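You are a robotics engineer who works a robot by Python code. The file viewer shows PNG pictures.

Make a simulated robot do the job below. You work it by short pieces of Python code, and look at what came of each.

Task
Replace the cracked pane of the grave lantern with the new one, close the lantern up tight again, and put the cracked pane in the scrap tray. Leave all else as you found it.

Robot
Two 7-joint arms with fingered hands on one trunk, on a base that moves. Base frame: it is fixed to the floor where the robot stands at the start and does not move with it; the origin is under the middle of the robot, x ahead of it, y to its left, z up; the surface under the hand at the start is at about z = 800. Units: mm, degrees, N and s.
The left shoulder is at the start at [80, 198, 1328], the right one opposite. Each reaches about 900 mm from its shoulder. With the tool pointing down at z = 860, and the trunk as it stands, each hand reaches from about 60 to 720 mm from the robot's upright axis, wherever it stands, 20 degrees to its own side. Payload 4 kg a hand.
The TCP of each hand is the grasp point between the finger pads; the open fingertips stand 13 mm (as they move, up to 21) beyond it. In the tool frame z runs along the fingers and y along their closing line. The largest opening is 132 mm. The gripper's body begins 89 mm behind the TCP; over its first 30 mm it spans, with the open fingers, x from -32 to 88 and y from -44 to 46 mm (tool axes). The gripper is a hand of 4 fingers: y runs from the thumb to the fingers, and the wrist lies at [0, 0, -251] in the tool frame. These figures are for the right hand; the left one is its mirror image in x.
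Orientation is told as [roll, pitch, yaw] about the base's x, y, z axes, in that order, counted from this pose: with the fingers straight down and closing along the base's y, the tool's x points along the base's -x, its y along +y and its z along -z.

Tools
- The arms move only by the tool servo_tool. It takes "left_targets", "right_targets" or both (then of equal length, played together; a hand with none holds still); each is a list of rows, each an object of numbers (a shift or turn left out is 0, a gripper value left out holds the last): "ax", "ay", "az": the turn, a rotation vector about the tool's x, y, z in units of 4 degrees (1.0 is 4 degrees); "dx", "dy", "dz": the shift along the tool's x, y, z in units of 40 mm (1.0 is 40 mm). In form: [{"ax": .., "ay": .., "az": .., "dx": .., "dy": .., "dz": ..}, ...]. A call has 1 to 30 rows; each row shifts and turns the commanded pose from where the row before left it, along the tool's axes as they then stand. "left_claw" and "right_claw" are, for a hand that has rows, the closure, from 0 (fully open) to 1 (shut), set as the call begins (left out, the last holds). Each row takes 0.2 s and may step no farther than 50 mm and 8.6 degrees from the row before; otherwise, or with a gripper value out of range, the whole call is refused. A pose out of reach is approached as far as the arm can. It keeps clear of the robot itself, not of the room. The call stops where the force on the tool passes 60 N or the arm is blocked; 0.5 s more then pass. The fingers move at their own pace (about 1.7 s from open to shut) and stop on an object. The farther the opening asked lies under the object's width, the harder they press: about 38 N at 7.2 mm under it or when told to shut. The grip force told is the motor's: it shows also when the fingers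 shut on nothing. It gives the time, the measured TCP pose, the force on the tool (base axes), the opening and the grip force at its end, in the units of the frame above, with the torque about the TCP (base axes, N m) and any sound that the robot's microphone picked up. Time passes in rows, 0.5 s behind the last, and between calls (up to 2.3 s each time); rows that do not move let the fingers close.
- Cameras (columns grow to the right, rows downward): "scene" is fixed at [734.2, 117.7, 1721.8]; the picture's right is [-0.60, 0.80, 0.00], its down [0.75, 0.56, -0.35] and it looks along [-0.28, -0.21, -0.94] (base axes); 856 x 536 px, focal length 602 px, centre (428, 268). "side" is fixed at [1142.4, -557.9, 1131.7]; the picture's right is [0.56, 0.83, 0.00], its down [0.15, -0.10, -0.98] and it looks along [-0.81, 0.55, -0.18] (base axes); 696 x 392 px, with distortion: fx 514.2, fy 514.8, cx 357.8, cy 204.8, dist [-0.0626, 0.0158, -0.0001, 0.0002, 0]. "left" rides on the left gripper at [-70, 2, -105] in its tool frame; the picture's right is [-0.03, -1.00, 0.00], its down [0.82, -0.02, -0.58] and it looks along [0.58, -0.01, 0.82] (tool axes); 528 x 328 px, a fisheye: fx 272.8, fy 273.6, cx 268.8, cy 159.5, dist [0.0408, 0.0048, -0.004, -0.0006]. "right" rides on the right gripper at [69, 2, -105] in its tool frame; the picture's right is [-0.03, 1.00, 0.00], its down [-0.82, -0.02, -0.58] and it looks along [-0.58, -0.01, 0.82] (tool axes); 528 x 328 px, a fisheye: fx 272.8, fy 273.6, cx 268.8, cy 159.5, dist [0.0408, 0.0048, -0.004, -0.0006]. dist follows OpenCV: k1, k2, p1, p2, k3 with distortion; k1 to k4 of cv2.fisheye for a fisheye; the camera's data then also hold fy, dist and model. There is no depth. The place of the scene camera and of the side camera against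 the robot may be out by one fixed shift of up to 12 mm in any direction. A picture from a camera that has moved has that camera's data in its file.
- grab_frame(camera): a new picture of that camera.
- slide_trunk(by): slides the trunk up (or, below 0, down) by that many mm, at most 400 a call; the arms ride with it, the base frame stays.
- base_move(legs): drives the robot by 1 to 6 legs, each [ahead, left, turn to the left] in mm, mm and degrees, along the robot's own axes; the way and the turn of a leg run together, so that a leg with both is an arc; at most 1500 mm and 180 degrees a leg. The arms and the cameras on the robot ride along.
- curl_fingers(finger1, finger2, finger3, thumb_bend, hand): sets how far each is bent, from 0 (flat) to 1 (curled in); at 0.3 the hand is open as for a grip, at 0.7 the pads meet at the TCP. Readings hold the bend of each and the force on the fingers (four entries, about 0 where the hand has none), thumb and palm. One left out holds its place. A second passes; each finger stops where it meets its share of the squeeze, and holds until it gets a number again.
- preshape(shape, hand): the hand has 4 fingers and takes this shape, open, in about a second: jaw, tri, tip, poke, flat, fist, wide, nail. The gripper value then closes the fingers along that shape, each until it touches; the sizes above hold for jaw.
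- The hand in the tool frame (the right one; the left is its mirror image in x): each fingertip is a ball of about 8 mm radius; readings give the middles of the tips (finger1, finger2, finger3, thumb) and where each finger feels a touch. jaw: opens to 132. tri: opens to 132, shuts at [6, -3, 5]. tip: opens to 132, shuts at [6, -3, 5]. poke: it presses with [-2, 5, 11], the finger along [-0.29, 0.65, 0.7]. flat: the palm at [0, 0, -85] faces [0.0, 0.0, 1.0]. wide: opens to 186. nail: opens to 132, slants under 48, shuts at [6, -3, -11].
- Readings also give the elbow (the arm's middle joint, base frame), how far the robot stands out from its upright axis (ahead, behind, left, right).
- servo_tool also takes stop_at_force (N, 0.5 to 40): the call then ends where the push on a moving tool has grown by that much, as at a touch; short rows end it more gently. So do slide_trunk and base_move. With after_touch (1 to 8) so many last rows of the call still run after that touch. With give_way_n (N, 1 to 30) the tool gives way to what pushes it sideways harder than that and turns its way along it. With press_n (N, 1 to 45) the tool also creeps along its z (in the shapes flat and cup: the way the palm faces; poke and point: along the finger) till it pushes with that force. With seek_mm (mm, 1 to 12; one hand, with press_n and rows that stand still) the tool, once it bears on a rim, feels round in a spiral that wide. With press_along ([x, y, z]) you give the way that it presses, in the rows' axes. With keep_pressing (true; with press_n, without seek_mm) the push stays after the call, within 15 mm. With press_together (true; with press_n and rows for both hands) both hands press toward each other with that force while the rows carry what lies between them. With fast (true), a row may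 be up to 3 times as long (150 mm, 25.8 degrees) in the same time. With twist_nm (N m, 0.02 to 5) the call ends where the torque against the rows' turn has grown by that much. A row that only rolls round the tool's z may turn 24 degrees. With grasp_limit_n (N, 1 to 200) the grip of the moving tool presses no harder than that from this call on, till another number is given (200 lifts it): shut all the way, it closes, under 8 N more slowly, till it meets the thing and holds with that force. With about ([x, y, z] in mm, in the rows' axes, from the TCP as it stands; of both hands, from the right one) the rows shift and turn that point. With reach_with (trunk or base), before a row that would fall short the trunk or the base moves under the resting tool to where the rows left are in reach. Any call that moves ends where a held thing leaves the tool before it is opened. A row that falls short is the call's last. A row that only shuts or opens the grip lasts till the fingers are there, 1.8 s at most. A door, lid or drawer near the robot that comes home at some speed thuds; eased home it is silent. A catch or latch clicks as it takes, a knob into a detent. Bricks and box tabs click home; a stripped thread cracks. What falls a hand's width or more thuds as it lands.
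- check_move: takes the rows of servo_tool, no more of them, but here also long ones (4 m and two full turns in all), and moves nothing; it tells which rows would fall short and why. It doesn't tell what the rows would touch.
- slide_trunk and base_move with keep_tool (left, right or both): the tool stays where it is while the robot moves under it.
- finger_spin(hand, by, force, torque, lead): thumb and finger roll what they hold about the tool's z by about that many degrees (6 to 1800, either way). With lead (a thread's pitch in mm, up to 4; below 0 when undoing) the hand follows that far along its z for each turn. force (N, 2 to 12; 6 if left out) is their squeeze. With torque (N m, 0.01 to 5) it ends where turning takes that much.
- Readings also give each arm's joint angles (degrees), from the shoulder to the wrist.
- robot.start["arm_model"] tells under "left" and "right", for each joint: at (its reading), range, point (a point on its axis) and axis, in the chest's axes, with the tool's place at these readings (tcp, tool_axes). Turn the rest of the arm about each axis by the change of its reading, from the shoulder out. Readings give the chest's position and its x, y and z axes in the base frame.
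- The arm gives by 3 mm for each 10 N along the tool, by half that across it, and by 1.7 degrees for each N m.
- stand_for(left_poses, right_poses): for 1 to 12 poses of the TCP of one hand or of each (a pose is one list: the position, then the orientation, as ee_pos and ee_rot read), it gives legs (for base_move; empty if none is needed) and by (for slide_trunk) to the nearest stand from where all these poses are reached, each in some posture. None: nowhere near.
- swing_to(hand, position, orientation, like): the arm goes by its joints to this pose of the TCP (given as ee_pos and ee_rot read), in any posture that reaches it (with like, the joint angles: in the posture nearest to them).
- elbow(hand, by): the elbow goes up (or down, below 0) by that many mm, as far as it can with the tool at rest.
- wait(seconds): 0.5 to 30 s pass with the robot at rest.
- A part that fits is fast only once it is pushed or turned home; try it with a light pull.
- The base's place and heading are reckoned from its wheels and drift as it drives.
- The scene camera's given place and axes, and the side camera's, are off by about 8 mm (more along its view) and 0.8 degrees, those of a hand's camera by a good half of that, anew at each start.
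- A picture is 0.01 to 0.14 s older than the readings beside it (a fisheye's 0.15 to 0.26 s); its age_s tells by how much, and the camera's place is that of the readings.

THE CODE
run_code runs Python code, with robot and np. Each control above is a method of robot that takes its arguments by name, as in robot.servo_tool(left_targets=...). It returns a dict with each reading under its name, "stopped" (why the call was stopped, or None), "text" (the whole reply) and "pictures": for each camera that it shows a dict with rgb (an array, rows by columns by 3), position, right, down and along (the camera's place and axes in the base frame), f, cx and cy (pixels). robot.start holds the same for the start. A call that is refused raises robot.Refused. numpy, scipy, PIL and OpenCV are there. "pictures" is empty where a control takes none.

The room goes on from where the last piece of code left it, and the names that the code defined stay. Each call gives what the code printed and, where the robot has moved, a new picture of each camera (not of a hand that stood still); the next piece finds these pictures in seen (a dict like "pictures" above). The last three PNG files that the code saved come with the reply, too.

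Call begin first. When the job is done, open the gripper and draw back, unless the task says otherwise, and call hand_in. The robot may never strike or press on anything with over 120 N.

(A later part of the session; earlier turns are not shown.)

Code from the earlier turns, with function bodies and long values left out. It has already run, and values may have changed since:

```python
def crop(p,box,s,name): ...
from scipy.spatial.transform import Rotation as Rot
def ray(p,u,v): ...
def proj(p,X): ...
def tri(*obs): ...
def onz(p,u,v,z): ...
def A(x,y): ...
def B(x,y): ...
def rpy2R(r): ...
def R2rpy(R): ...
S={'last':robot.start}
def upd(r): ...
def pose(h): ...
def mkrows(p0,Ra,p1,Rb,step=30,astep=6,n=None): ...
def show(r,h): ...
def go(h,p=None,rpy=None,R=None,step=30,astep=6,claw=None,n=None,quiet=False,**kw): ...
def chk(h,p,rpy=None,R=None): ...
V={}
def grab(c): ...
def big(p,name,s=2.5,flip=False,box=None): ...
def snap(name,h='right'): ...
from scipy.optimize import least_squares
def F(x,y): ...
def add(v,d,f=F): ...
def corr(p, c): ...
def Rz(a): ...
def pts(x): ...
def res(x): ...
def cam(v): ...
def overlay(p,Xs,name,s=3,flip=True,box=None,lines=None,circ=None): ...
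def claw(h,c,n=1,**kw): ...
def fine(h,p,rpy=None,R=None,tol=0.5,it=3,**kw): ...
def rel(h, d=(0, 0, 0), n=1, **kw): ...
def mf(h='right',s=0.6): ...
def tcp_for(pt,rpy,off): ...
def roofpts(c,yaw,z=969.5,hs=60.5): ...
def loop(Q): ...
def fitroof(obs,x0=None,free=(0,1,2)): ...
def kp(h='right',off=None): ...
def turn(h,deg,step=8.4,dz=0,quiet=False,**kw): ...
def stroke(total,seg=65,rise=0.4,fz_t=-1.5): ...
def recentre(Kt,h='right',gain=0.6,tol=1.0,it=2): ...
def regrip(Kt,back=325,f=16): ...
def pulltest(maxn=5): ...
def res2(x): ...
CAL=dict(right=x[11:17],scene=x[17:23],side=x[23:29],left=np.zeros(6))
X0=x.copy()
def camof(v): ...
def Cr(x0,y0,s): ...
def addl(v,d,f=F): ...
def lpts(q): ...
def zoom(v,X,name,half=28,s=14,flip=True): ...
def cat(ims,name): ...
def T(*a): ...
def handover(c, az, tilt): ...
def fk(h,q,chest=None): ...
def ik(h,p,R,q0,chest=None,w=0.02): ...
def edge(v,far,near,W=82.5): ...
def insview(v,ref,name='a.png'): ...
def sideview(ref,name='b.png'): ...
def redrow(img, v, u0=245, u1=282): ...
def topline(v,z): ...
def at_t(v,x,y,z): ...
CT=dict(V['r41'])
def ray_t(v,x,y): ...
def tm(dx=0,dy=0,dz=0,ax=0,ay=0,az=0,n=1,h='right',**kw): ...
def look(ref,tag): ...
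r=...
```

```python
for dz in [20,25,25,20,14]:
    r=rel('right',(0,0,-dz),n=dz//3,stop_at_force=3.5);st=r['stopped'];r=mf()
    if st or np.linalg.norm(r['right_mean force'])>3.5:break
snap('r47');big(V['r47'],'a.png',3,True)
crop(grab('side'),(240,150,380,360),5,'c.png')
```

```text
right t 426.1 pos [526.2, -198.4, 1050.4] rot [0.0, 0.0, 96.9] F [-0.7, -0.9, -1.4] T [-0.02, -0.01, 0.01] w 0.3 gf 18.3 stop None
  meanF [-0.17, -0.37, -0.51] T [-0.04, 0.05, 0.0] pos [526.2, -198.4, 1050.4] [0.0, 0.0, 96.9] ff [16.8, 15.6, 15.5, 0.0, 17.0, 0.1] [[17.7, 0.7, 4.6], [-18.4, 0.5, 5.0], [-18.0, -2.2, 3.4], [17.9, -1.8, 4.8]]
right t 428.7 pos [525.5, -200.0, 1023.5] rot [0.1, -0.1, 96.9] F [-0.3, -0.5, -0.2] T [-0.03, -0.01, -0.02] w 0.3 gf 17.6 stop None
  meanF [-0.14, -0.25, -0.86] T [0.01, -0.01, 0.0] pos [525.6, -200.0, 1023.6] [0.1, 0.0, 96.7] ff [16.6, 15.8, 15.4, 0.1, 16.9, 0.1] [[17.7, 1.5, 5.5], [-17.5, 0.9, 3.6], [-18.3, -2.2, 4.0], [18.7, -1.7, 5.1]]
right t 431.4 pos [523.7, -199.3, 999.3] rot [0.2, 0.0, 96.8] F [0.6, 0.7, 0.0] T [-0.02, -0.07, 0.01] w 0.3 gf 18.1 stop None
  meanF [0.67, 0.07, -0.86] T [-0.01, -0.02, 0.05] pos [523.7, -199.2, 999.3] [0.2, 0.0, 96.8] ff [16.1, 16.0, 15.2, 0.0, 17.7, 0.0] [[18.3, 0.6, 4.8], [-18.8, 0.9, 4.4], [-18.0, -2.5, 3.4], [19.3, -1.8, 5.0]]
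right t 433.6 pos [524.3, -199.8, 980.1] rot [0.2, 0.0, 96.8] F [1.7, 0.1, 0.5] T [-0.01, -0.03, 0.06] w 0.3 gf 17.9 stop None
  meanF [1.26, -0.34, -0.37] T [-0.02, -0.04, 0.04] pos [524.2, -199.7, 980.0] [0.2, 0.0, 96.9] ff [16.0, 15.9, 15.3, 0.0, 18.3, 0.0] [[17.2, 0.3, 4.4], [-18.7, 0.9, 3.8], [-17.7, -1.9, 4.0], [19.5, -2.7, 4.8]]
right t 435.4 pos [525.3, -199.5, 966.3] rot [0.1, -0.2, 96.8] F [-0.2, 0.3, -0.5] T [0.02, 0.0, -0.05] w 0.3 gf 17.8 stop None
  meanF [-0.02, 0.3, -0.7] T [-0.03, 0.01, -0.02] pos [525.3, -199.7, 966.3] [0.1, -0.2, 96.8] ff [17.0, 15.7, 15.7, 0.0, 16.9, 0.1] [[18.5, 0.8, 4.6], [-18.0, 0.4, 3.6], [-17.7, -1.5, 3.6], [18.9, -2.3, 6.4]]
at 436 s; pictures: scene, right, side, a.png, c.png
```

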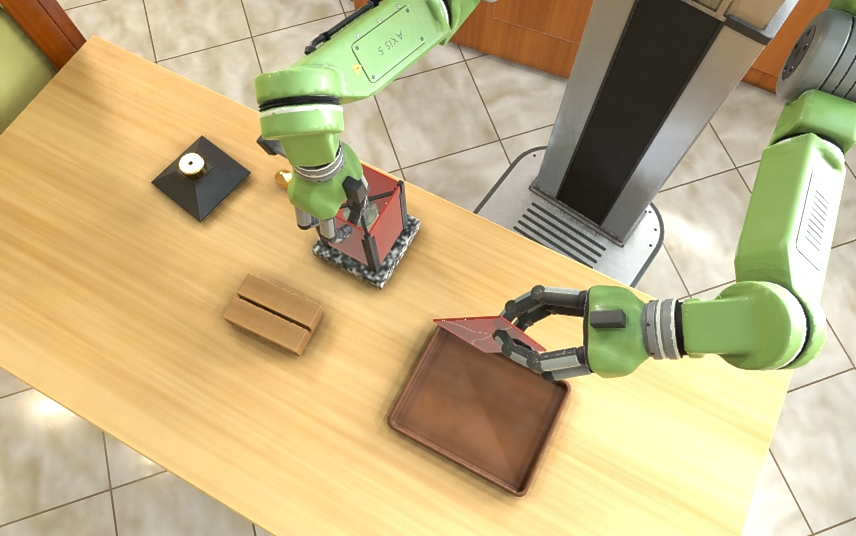

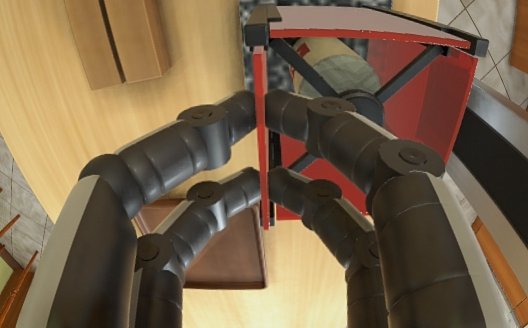

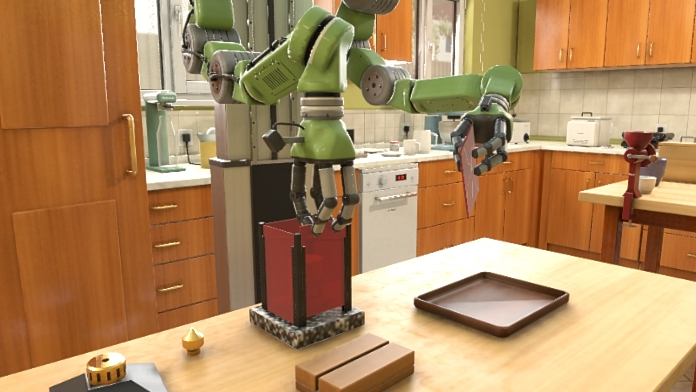

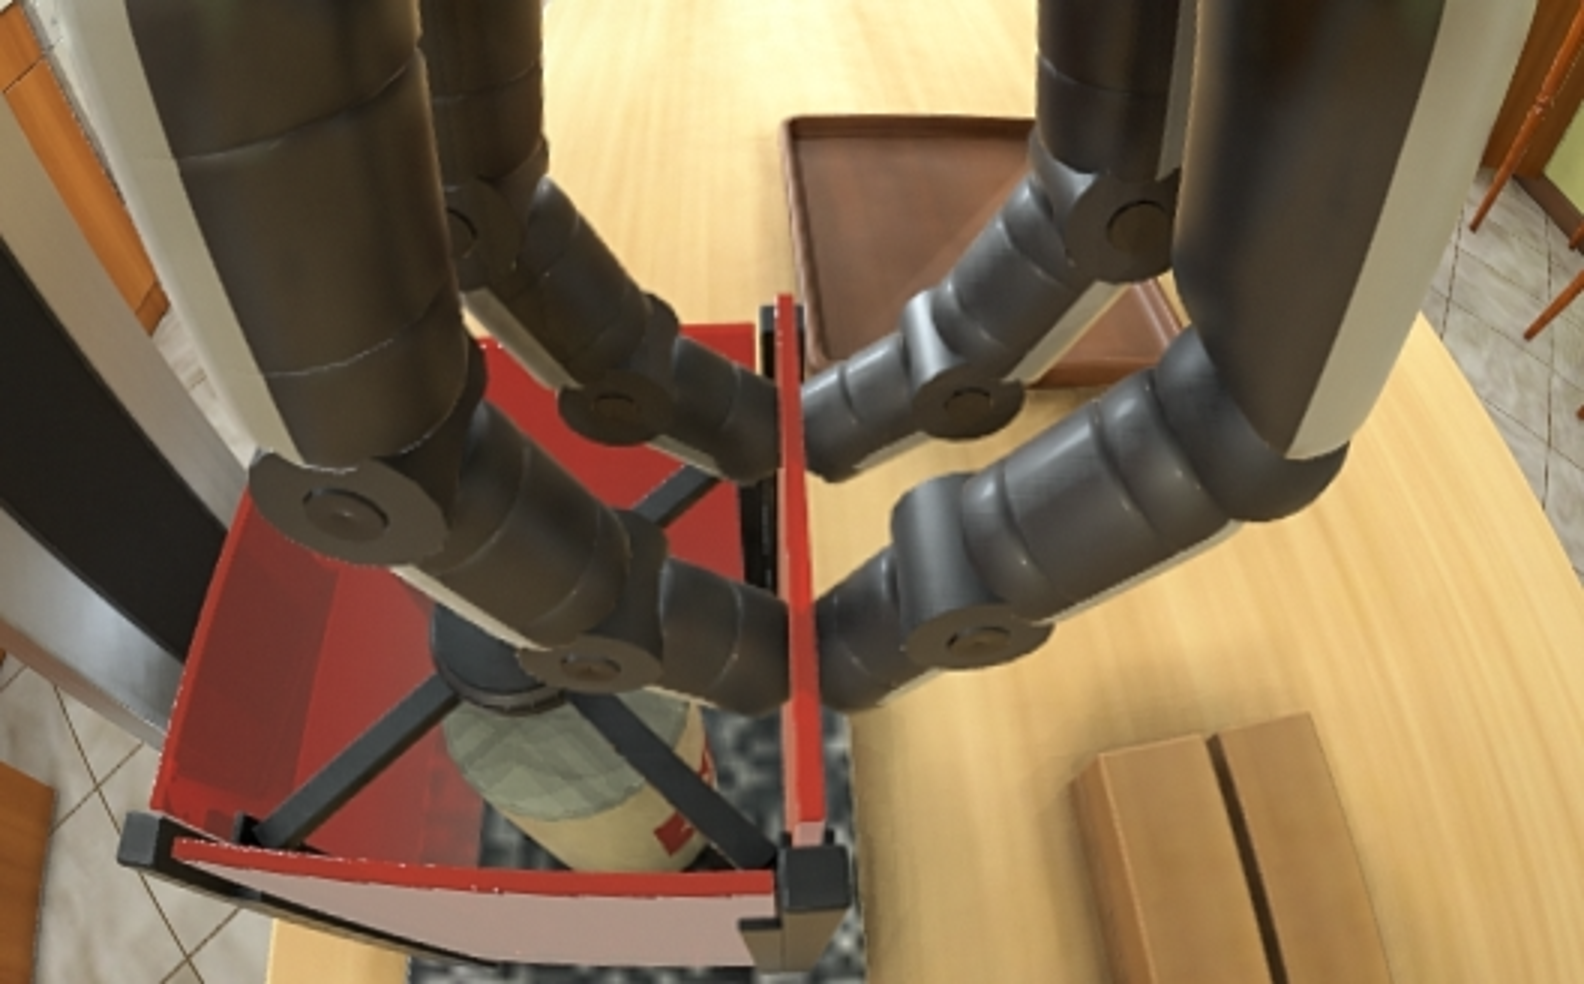

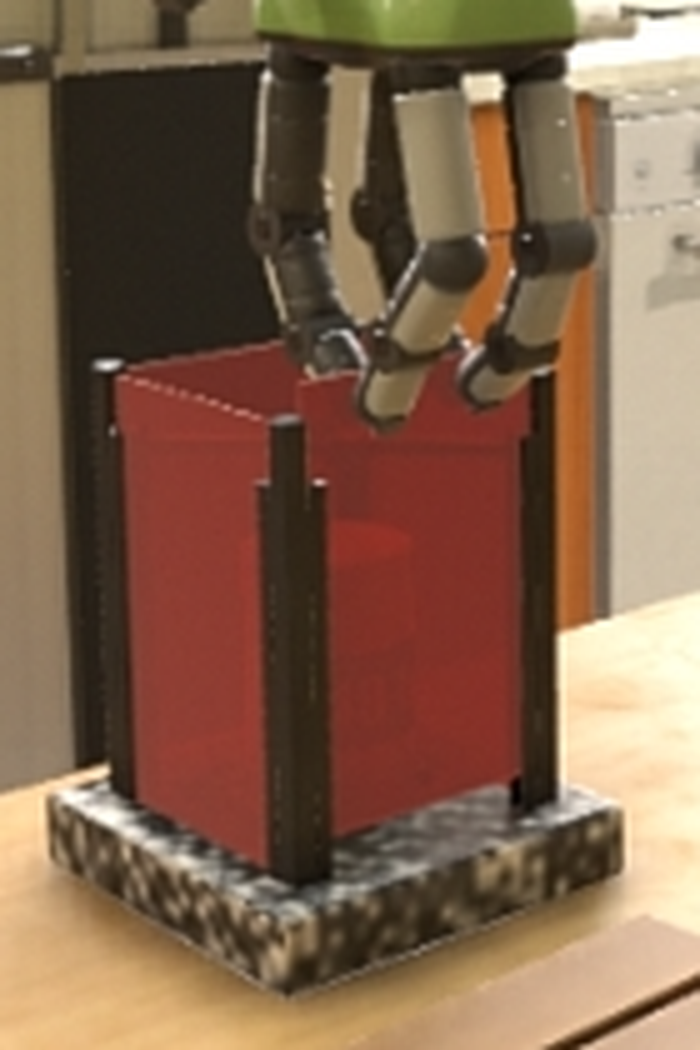

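```python
r=rel('right',(0,0,-14),n=14,stop_at_force=2.5);mf()
r=claw('right',0.9,3);mf()
snap('r48');big(V['r48'],'a.png',3,True)
r=rel('right',(0,0,90),n=15,stop_at_force=3)
snap('r49');big(V['r49'],'b.png',3,True)
V['side11']=grab('side');crop(V['side11'],(240,150,380,360),5,'c.png')
```

```text
right t 439.5 pos [526.1, -199.4, 955.1] rot [0.1, -0.1, 96.8] F [-0.3, -0.5, -0.1] T [-0.02, 0.01, 0.05] w 0.3 gf 18.5 stop stopped in row 13 (right hand): the force on the tool changed by as much as was asked; the commanded pose now lies on the row's line, as far along as the tool got
  meanF [-0.31, -0.01, -0.4] T [-0.03, 0.0, 0.01] pos [526.0, -199.4, 955.1] [0.1, -0.1, 96.8] ff [16.9, 15.5, 15.2, 0.0, 17.1, 0.0] [[18.2, 1.1, 5.0], [-17.5, 0.8, 4.7], [-17.4, -1.9, 3.6], [17.6, -1.6, 5.7]]
right t 441.6 pos [525.7, -199.1, 954.9] rot [0.1, -0.2, 96.8] F [-0.2, 0.1, 0.8] T [-0.04, 0.0, -0.02] w 14.3 gf 0.0 stop None
  tips [[17.9, 14.2, 4.6], [-17.8, 14.8, 6.4], [-18.4, -13.9, 5.4], [17.7, -14.9, 4.9]] ff [0.1, 0.0, 0.0, 0.0, 0.1, 0.0]
  meanF [-0.04, 0.75, -0.23] T [0.0, 0.01, -0.05] pos [525.6, -199.1, 955.0] [0.1, -0.2, 96.8] ff [0.0, 0.0, 0.0, 0.1, 0.1, 0.1] None
right t 446.7 pos [523.9, -199.6, 1046.8] rot [0.1, -0.2, 97.0] F [0.1, 1.0, 0.3] T [0.0, 0.01, 0.0] w 14.3 gf 0.0 stop None
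at 447 s; pictures: scene, right, side, a.png, b.png, c.png
```

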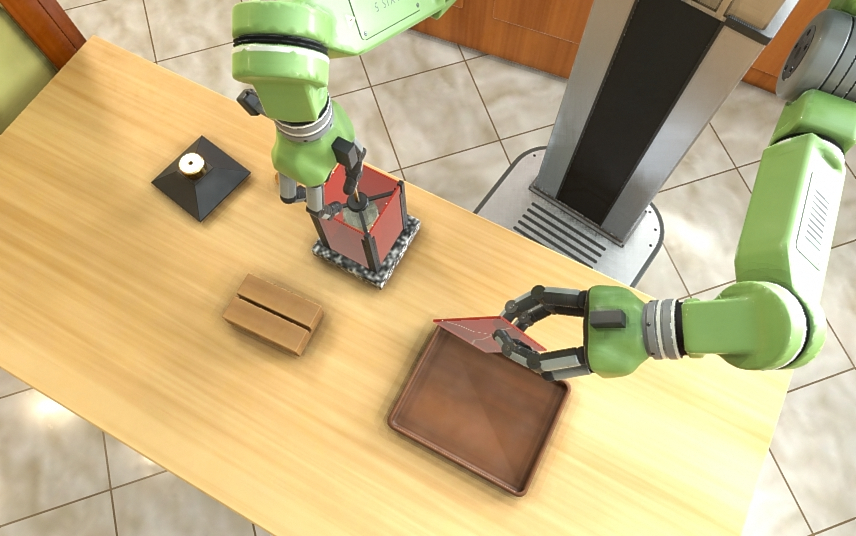

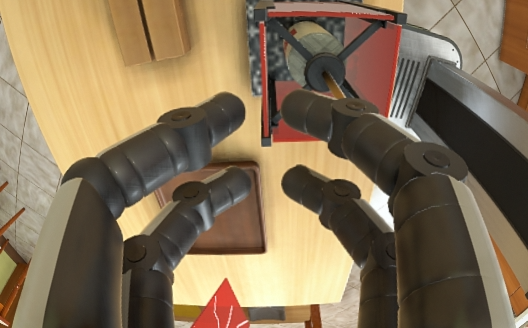

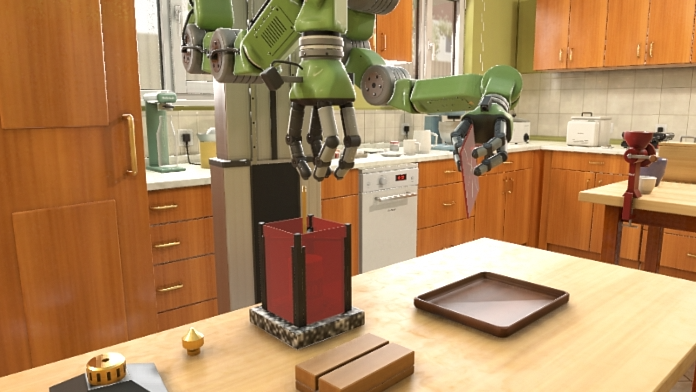

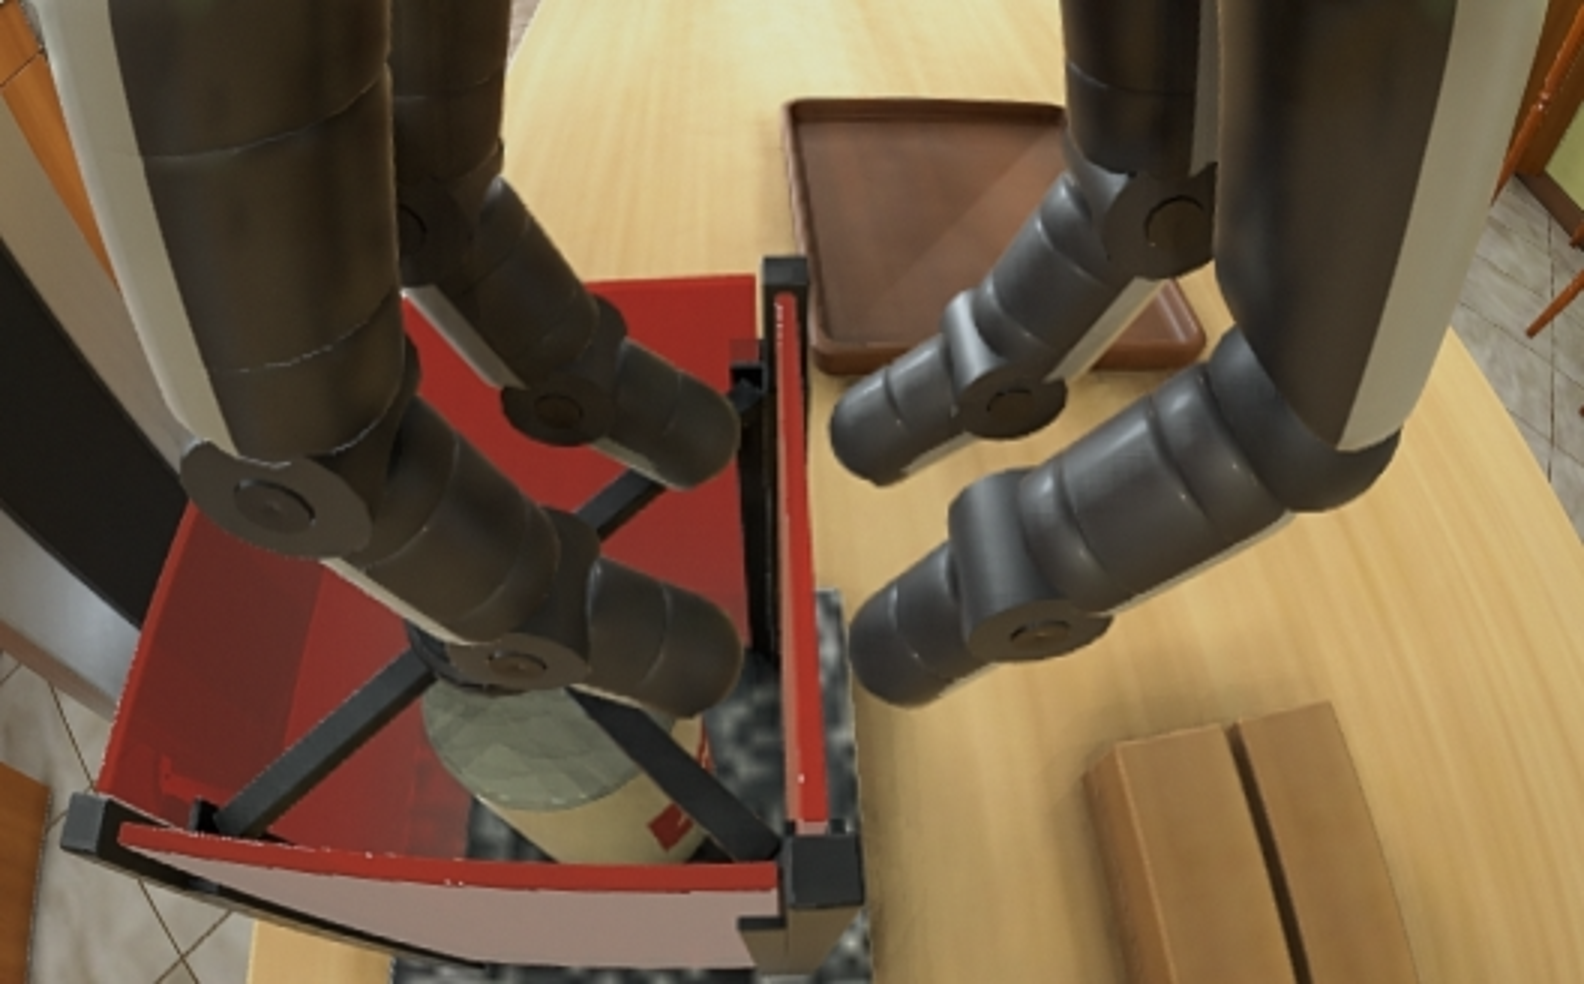

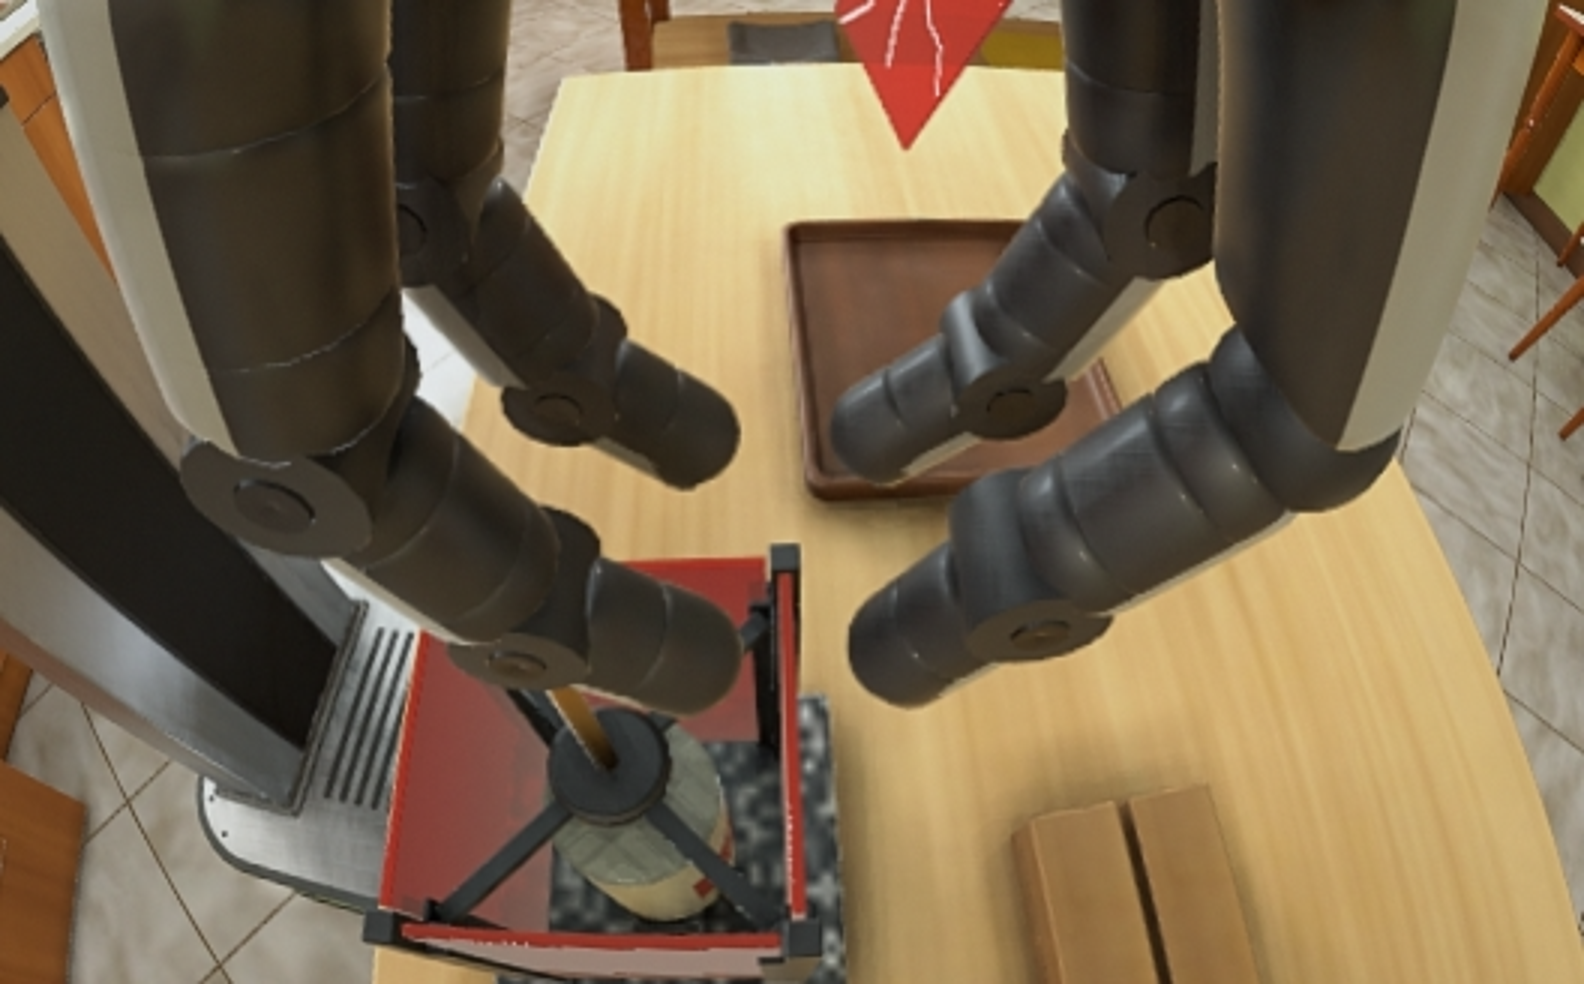

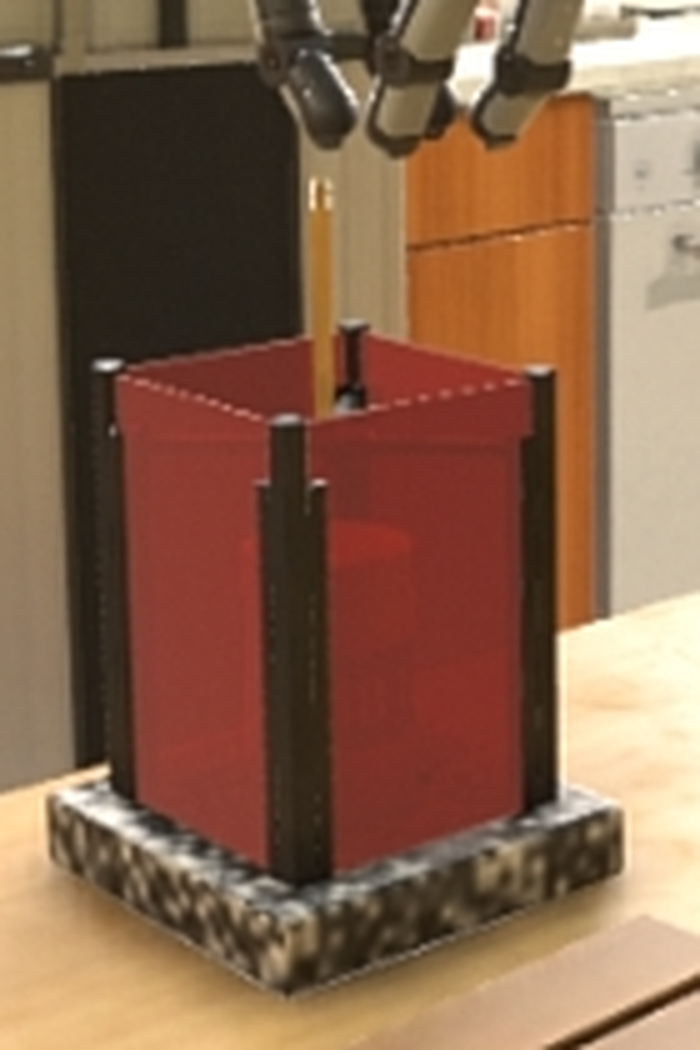

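```python
xr0=X0[:11].copy();xr0[:2]=[560,-502];xr0[2]=0;xr0[4]=812.5
q,e=fitroof([('r25',k,np.array(F(*xy))) for k,xy in dict(PP=(623,513),PM=(1043,566),MP=(503,941)).items()],xr0,free=(0,1,2,4));print(q,e)
go('right',[540,-330,1075],[0,0,60],step=25,astep=8)
go('right',[555,-480,1050],[0,0,q[2]],step=25,astep=8,claw=0.55)
r=upd(robot.slide_trunk(by=-70));show(r,'left')
go('right',[q[0]-10,q[1],905],[0,0,q[2]],step=20)
snap('r50');big(V['r50'],'a.png',3,True);show(None,'right');print(S['last']['right_joint angles'])
```

```text
[ 561.05 -505.08   -1.52  813.67] [-0.24  0.16  0.21  0.    0.05 -0.16]
right t 449.0 pos [541.5, -333.1, 1075.9] rot [-0.2, 0.0, 59.9] F [-0.9, 0.0, -0.4] T [0.02, 0.02, 0.0] w 14.3 gf 0.1 stop None
right t 451.7 pos [553.8, -477.1, 1049.2] rot [0.0, -0.1, -1.4] F [0.7, 0.2, -1.0] T [0.0, 0.0, -0.02] w 58.3 gf 0.0 stop None
left t 453.2 pos [543.1, 82.9, 975.4] rot [-0.1, 59.8, 119.9] F [-0.2, -1.5, -0.4] T [0.04, 0.01, 0.02] w 0.1 gf 16.1 stop None
right t 454.8 pos [549.6, -504.7, 901.2] rot [0.2, 0.2, -1.4] F [0.4, -0.1, 0.5] T [-0.02, 0.04, 0.0] w 58.3 gf 0.1 stop None
right t 455.3 pos [549.8, -504.7, 901.2] rot [0.2, 0.1, -1.4] F [-0.4, -0.2, -0.1] T [0.0, -0.05, 0.04] w 58.3 gf 0.0 stop None
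[33.3, 33.4, 22.6, 42.1, 138.4, 121.4, 16.4]
at 455 s; pictures: scene, right, left, side, a.png
```

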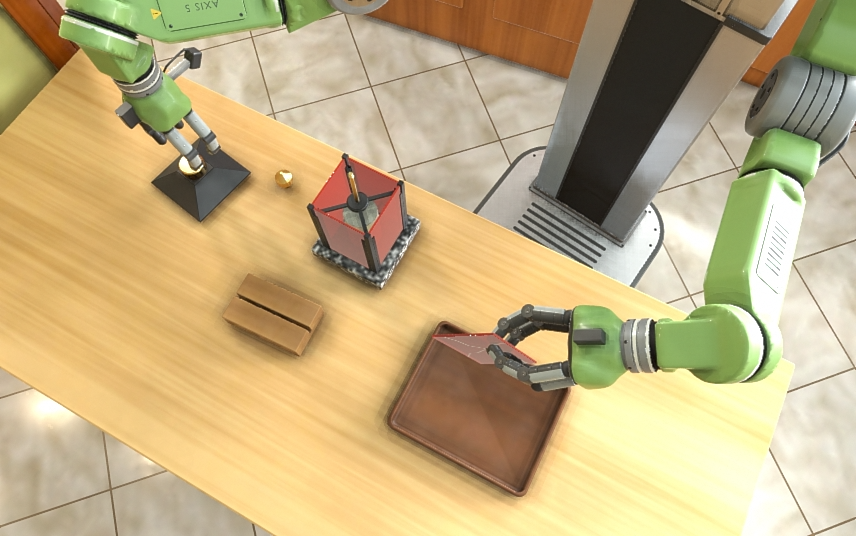

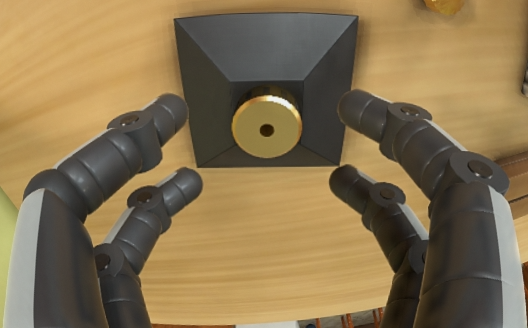

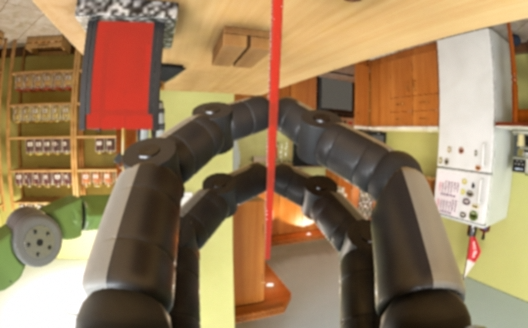

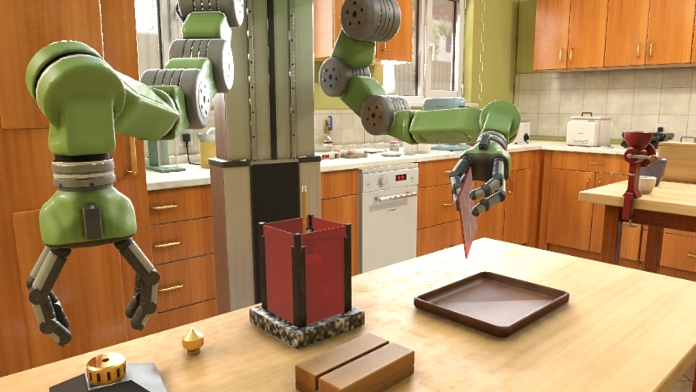

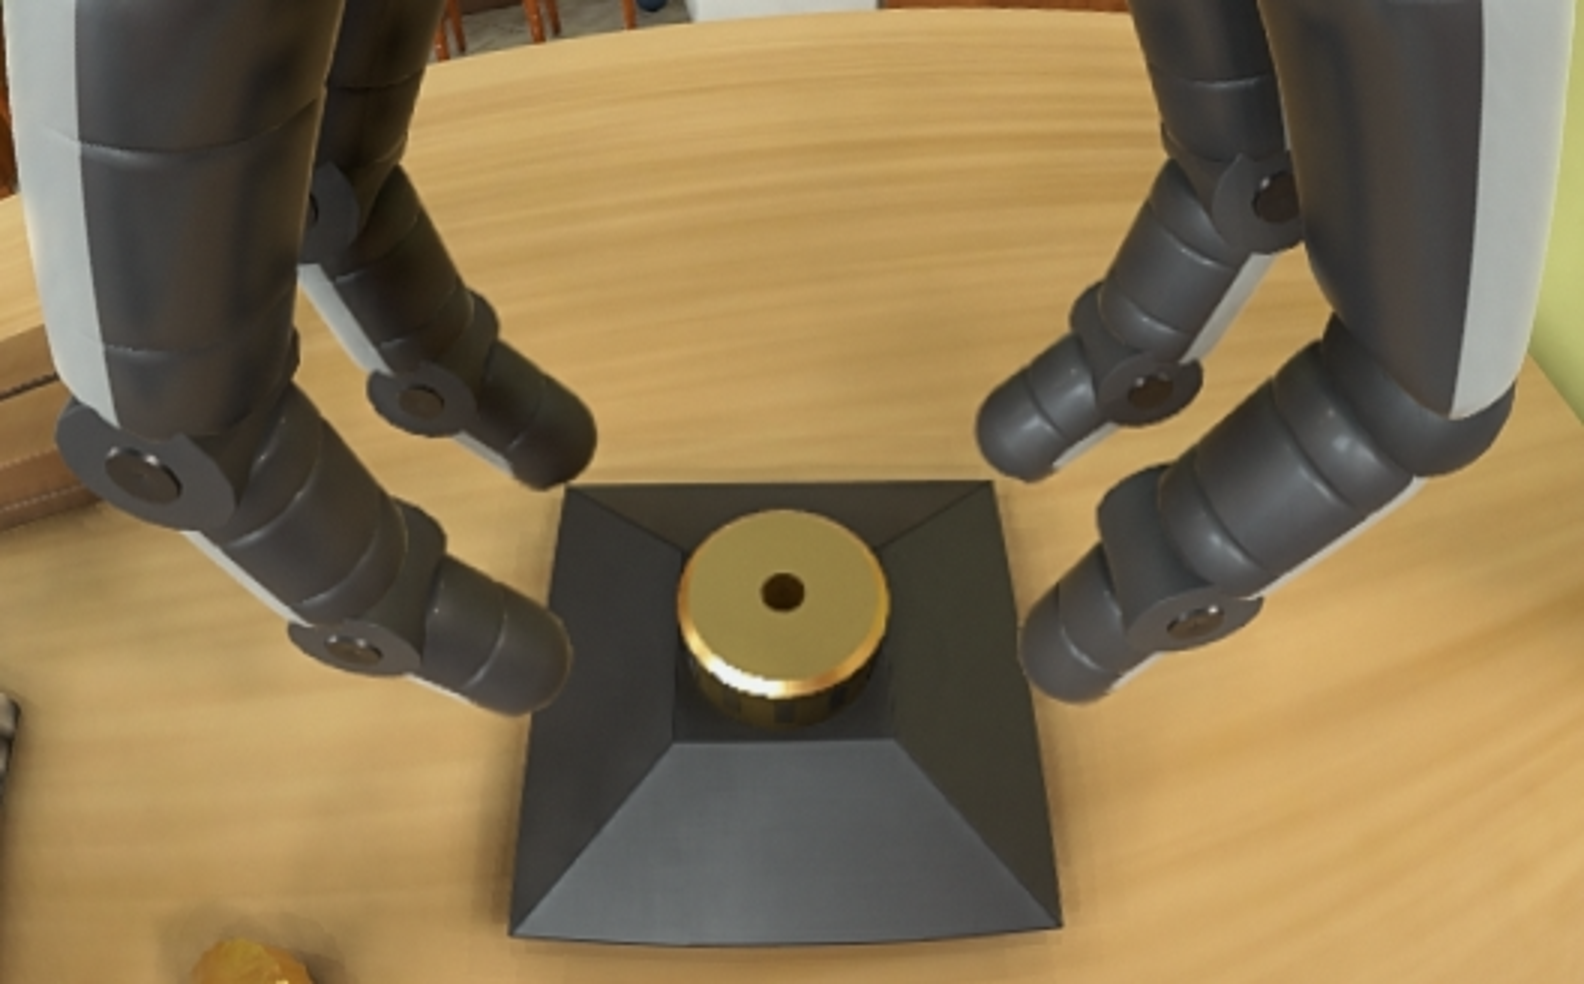

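```python
CTc=corr(CT,CAL['right'])
# roof model in tool-like axes (x towards the camera side, y to the picture's left when flipped, z down), origin at the collar's top
RM=dict(FL=[-60.2,60.2,44.5],FR=[-60.2,-60.2,44.5],NL=[60.2,60.2,44.5],NR=[60.2,-60.2,44.5],pNL=[23.5,23.5,21.5],pNR=[23.5,-23.5,21.5],hole=[0,0,0])
def roofT(obs,tilt=True,z0=40):
    def f(q):
        R=Rot.from_rotvec(np.radians([q[4] if tilt else 0,q[5] if tilt else 0,q[3]])).as_matrix()
        return np.r_[np.concatenate([proj(CTc,q[:3]+R@np.array(RM[k],float))[0]-F(*xy) for k,xy in obs.items()]),q[4:]*1e-3]
    s=least_squares(f,[0,0,z0,0,0,0]);return s.x,s.fun[:-2]
o50=dict(FL=(566,485),FR=(992,480),NL=(509,936),NR=(1063,926),pNL=(673,742),pNR=(895,738),hole=(783,591))
print(roofT(o50));qq,e=roofT(o50,False);print(qq,e)
```

```text
(array([-13.28,   1.06,  42.85,   0.13,   0.25,   1.09]), array([-0.32, -0.31,  0.57, -0.15,  0.28,  1.42, -0.34,  1.06,  1.64, -0.98, -1.89, -1.16,  0.08,  0.22]))
[-12.7    0.91  42.8    0.08   0.     0.  ] [ 0.1   0.93  0.52  0.81 -0.14  1.6   0.36  1.27  1.46 -1.43 -1.92 -1.65 -0.2  -0.61]
at 455 s; pictures: none, as the robot has not moved
```

```python
RM['pNL']=[22.8,22.8,21.5];RM['pNR']=[22.8,-22.8,21.5]
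tm(dx=-12.6,dy=0.6,dz=20,n=4)
tm(dz=28,n=7,stop_at_force=3)
r=claw('right',0.78,2)
snap('r51');big(V['r51'],'a.png',3,True)
```

```text
right t 456.6 pos [562.1, -505.3, 882.7] rot [0.2, 0.1, -1.3] F [0.2, 0.5, -0.1] T [0.04, 0.0, 0.0] w 58.3 gf 0.0 stop None
right t 458.5 pos [560.9, -505.2, 854.4] rot [0.2, 0.2, -1.3] F [0.7, 0.5, 0.0] T [0.0, -0.01, -0.08] w 58.3 gf 0.0 stop None
right t 459.8 pos [560.4, -504.2, 854.9] rot [0.2, 0.1, -1.3] F [0.0, -0.1, 0.2] T [0.02, 0.04, 0.04] w 27.8 gf 0.1 stop None
  tips [[18.0, 22.4, 4.8], [-17.4, 22.4, 5.1], [-18.0, -23.4, 5.1], [18.6, -23.8, 6.0]] ff [0.0, 0.1, 0.1, 0.0, 0.0, 0.0]
at 460 s; pictures: scene, right, side, a.png
```

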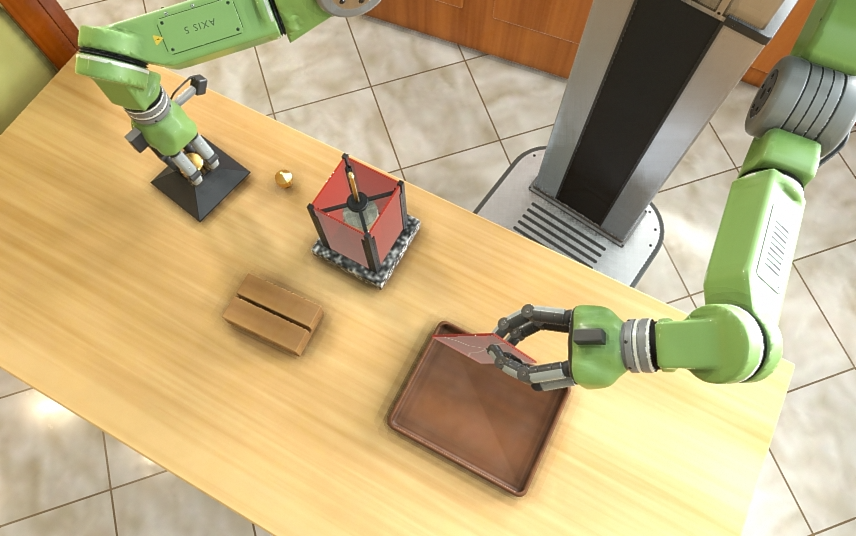

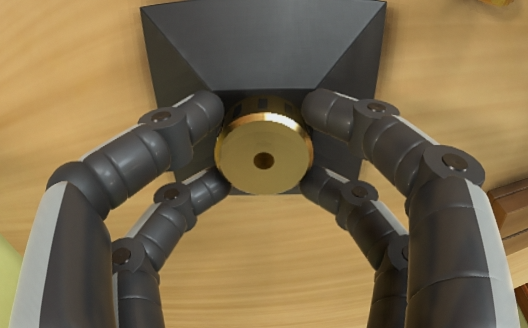

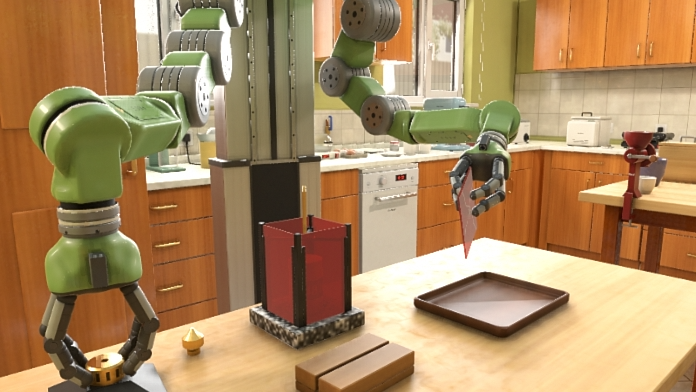

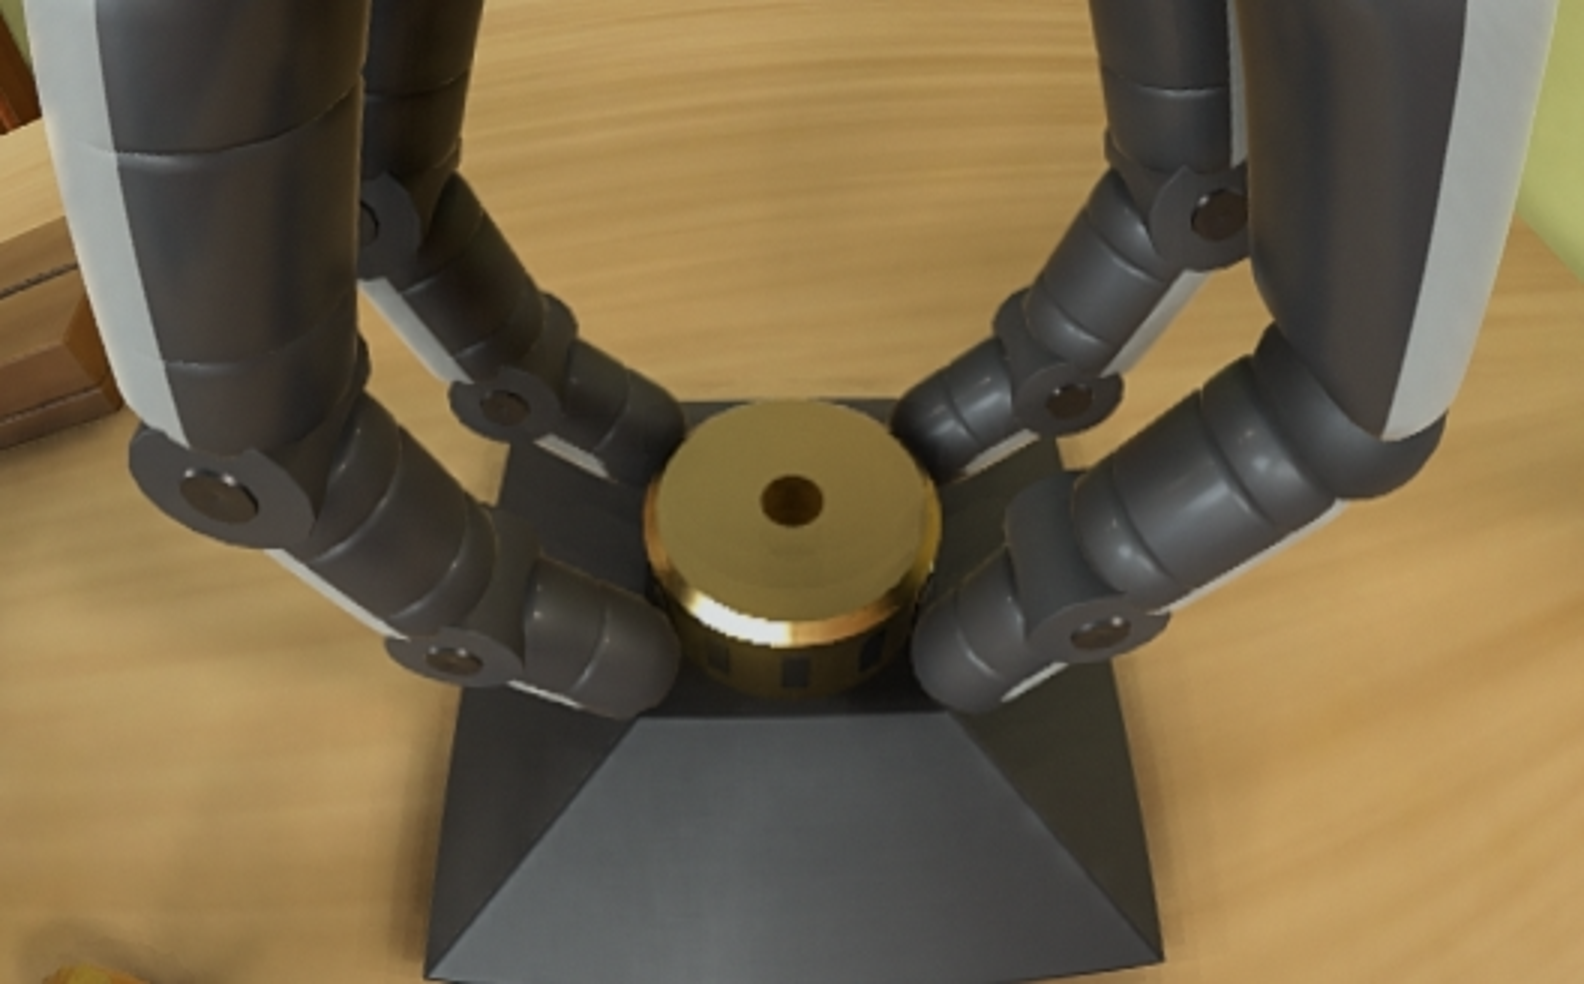

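```python
print(roofT(dict(NL=(424,979),NR=(1166,961),pNL=(638,717),pNR=(948,712),hole=(792,501)),False,0))
r=claw('right',0.89,4,grasp_limit_n=30);mf()
```

```text
(array([-0.16,  0.3 , -5.28, -0.22,  0.  ,  0.  ]), array([ 0.72,  1.19,  0.03,  1.42,  0.8 , -1.24, -1.26, -0.73, -0.12, -0.17]))
right t 462.4 pos [562.2, -505.8, 855.3] rot [0.2, 0.1, -1.4] F [-0.1, -0.4, 0.7] T [-0.01, -0.03, 0.0] w 19.1 gf 22.9 stop None
  tips [[17.9, 12.9, 3.3], [-17.8, 16.6, 3.7], [-18.7, -18.4, 4.9], [19.4, -9.2, 1.6]] ff [21.2, 23.5, 25.6, 0.1, 19.1, 0.1]
  meanF [0.17, 0.33, -0.2] T [0.01, 0.0, -0.02] pos [562.2, -505.7, 855.4] [0.2, 0.1, -1.4] ff [22.2, 24.1, 25.3, 0.0, 20.7, 0.1] [[14.4, 10.4, 6.8], [-16.8, 12.3, 4.1], [-14.6, -16.0, 5.6], [16.3, -7.2, 1.6]]
at 463 s; pictures: scene, right, side
```

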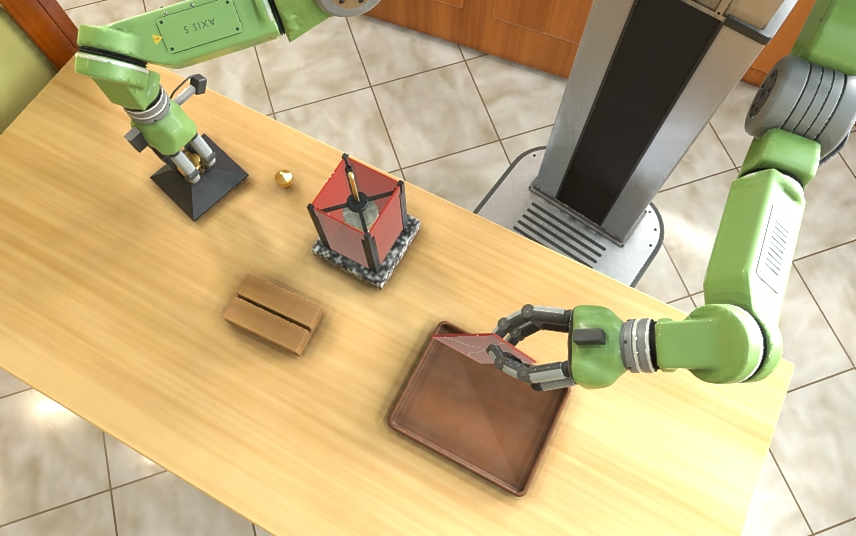

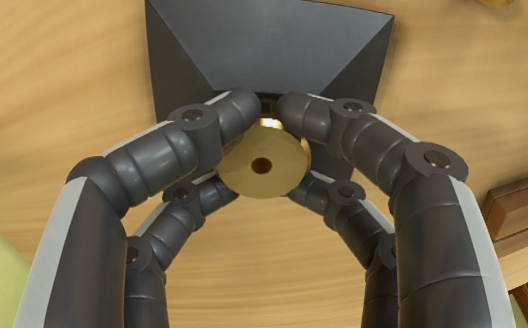

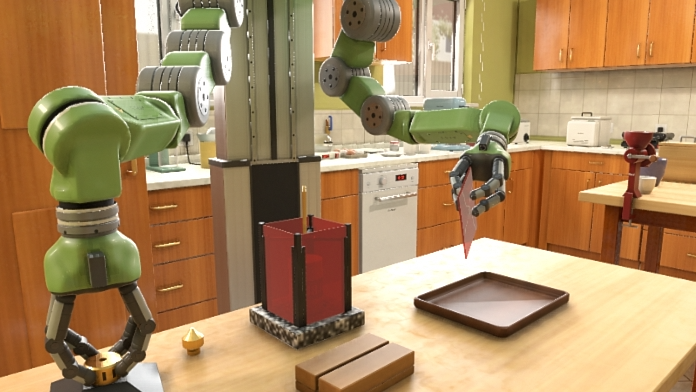

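```python
r=claw('right',0.55,3)
tm(dz=-25,n=3)
snap('r52');big(V['r52'],'a.png',3,True)
```

```text
right t 464.4 pos [560.2, -505.7, 856.3] rot [0.2, 0.1, -1.4] F [-0.2, 0.0, -0.7] T [-0.04, -0.01, 0.0] w 59.6 gf 0.0 stop None
  tips [[17.7, 38.3, 5.4], [-18.0, 38.1, 5.0], [-17.9, -37.8, 5.5], [17.7, -37.6, 5.3]] ff [0.0, 0.1, 0.0, 0.0, 0.0, 0.0]
right t 465.5 pos [560.1, -506.9, 882.9] rot [0.2, 0.1, -1.3] F [-0.5, -0.8, -1.0] T [-0.02, -0.01, -0.02] w 59.6 gf 0.0 stop None
at 466 s; pictures: scene, right, side, a.png
```

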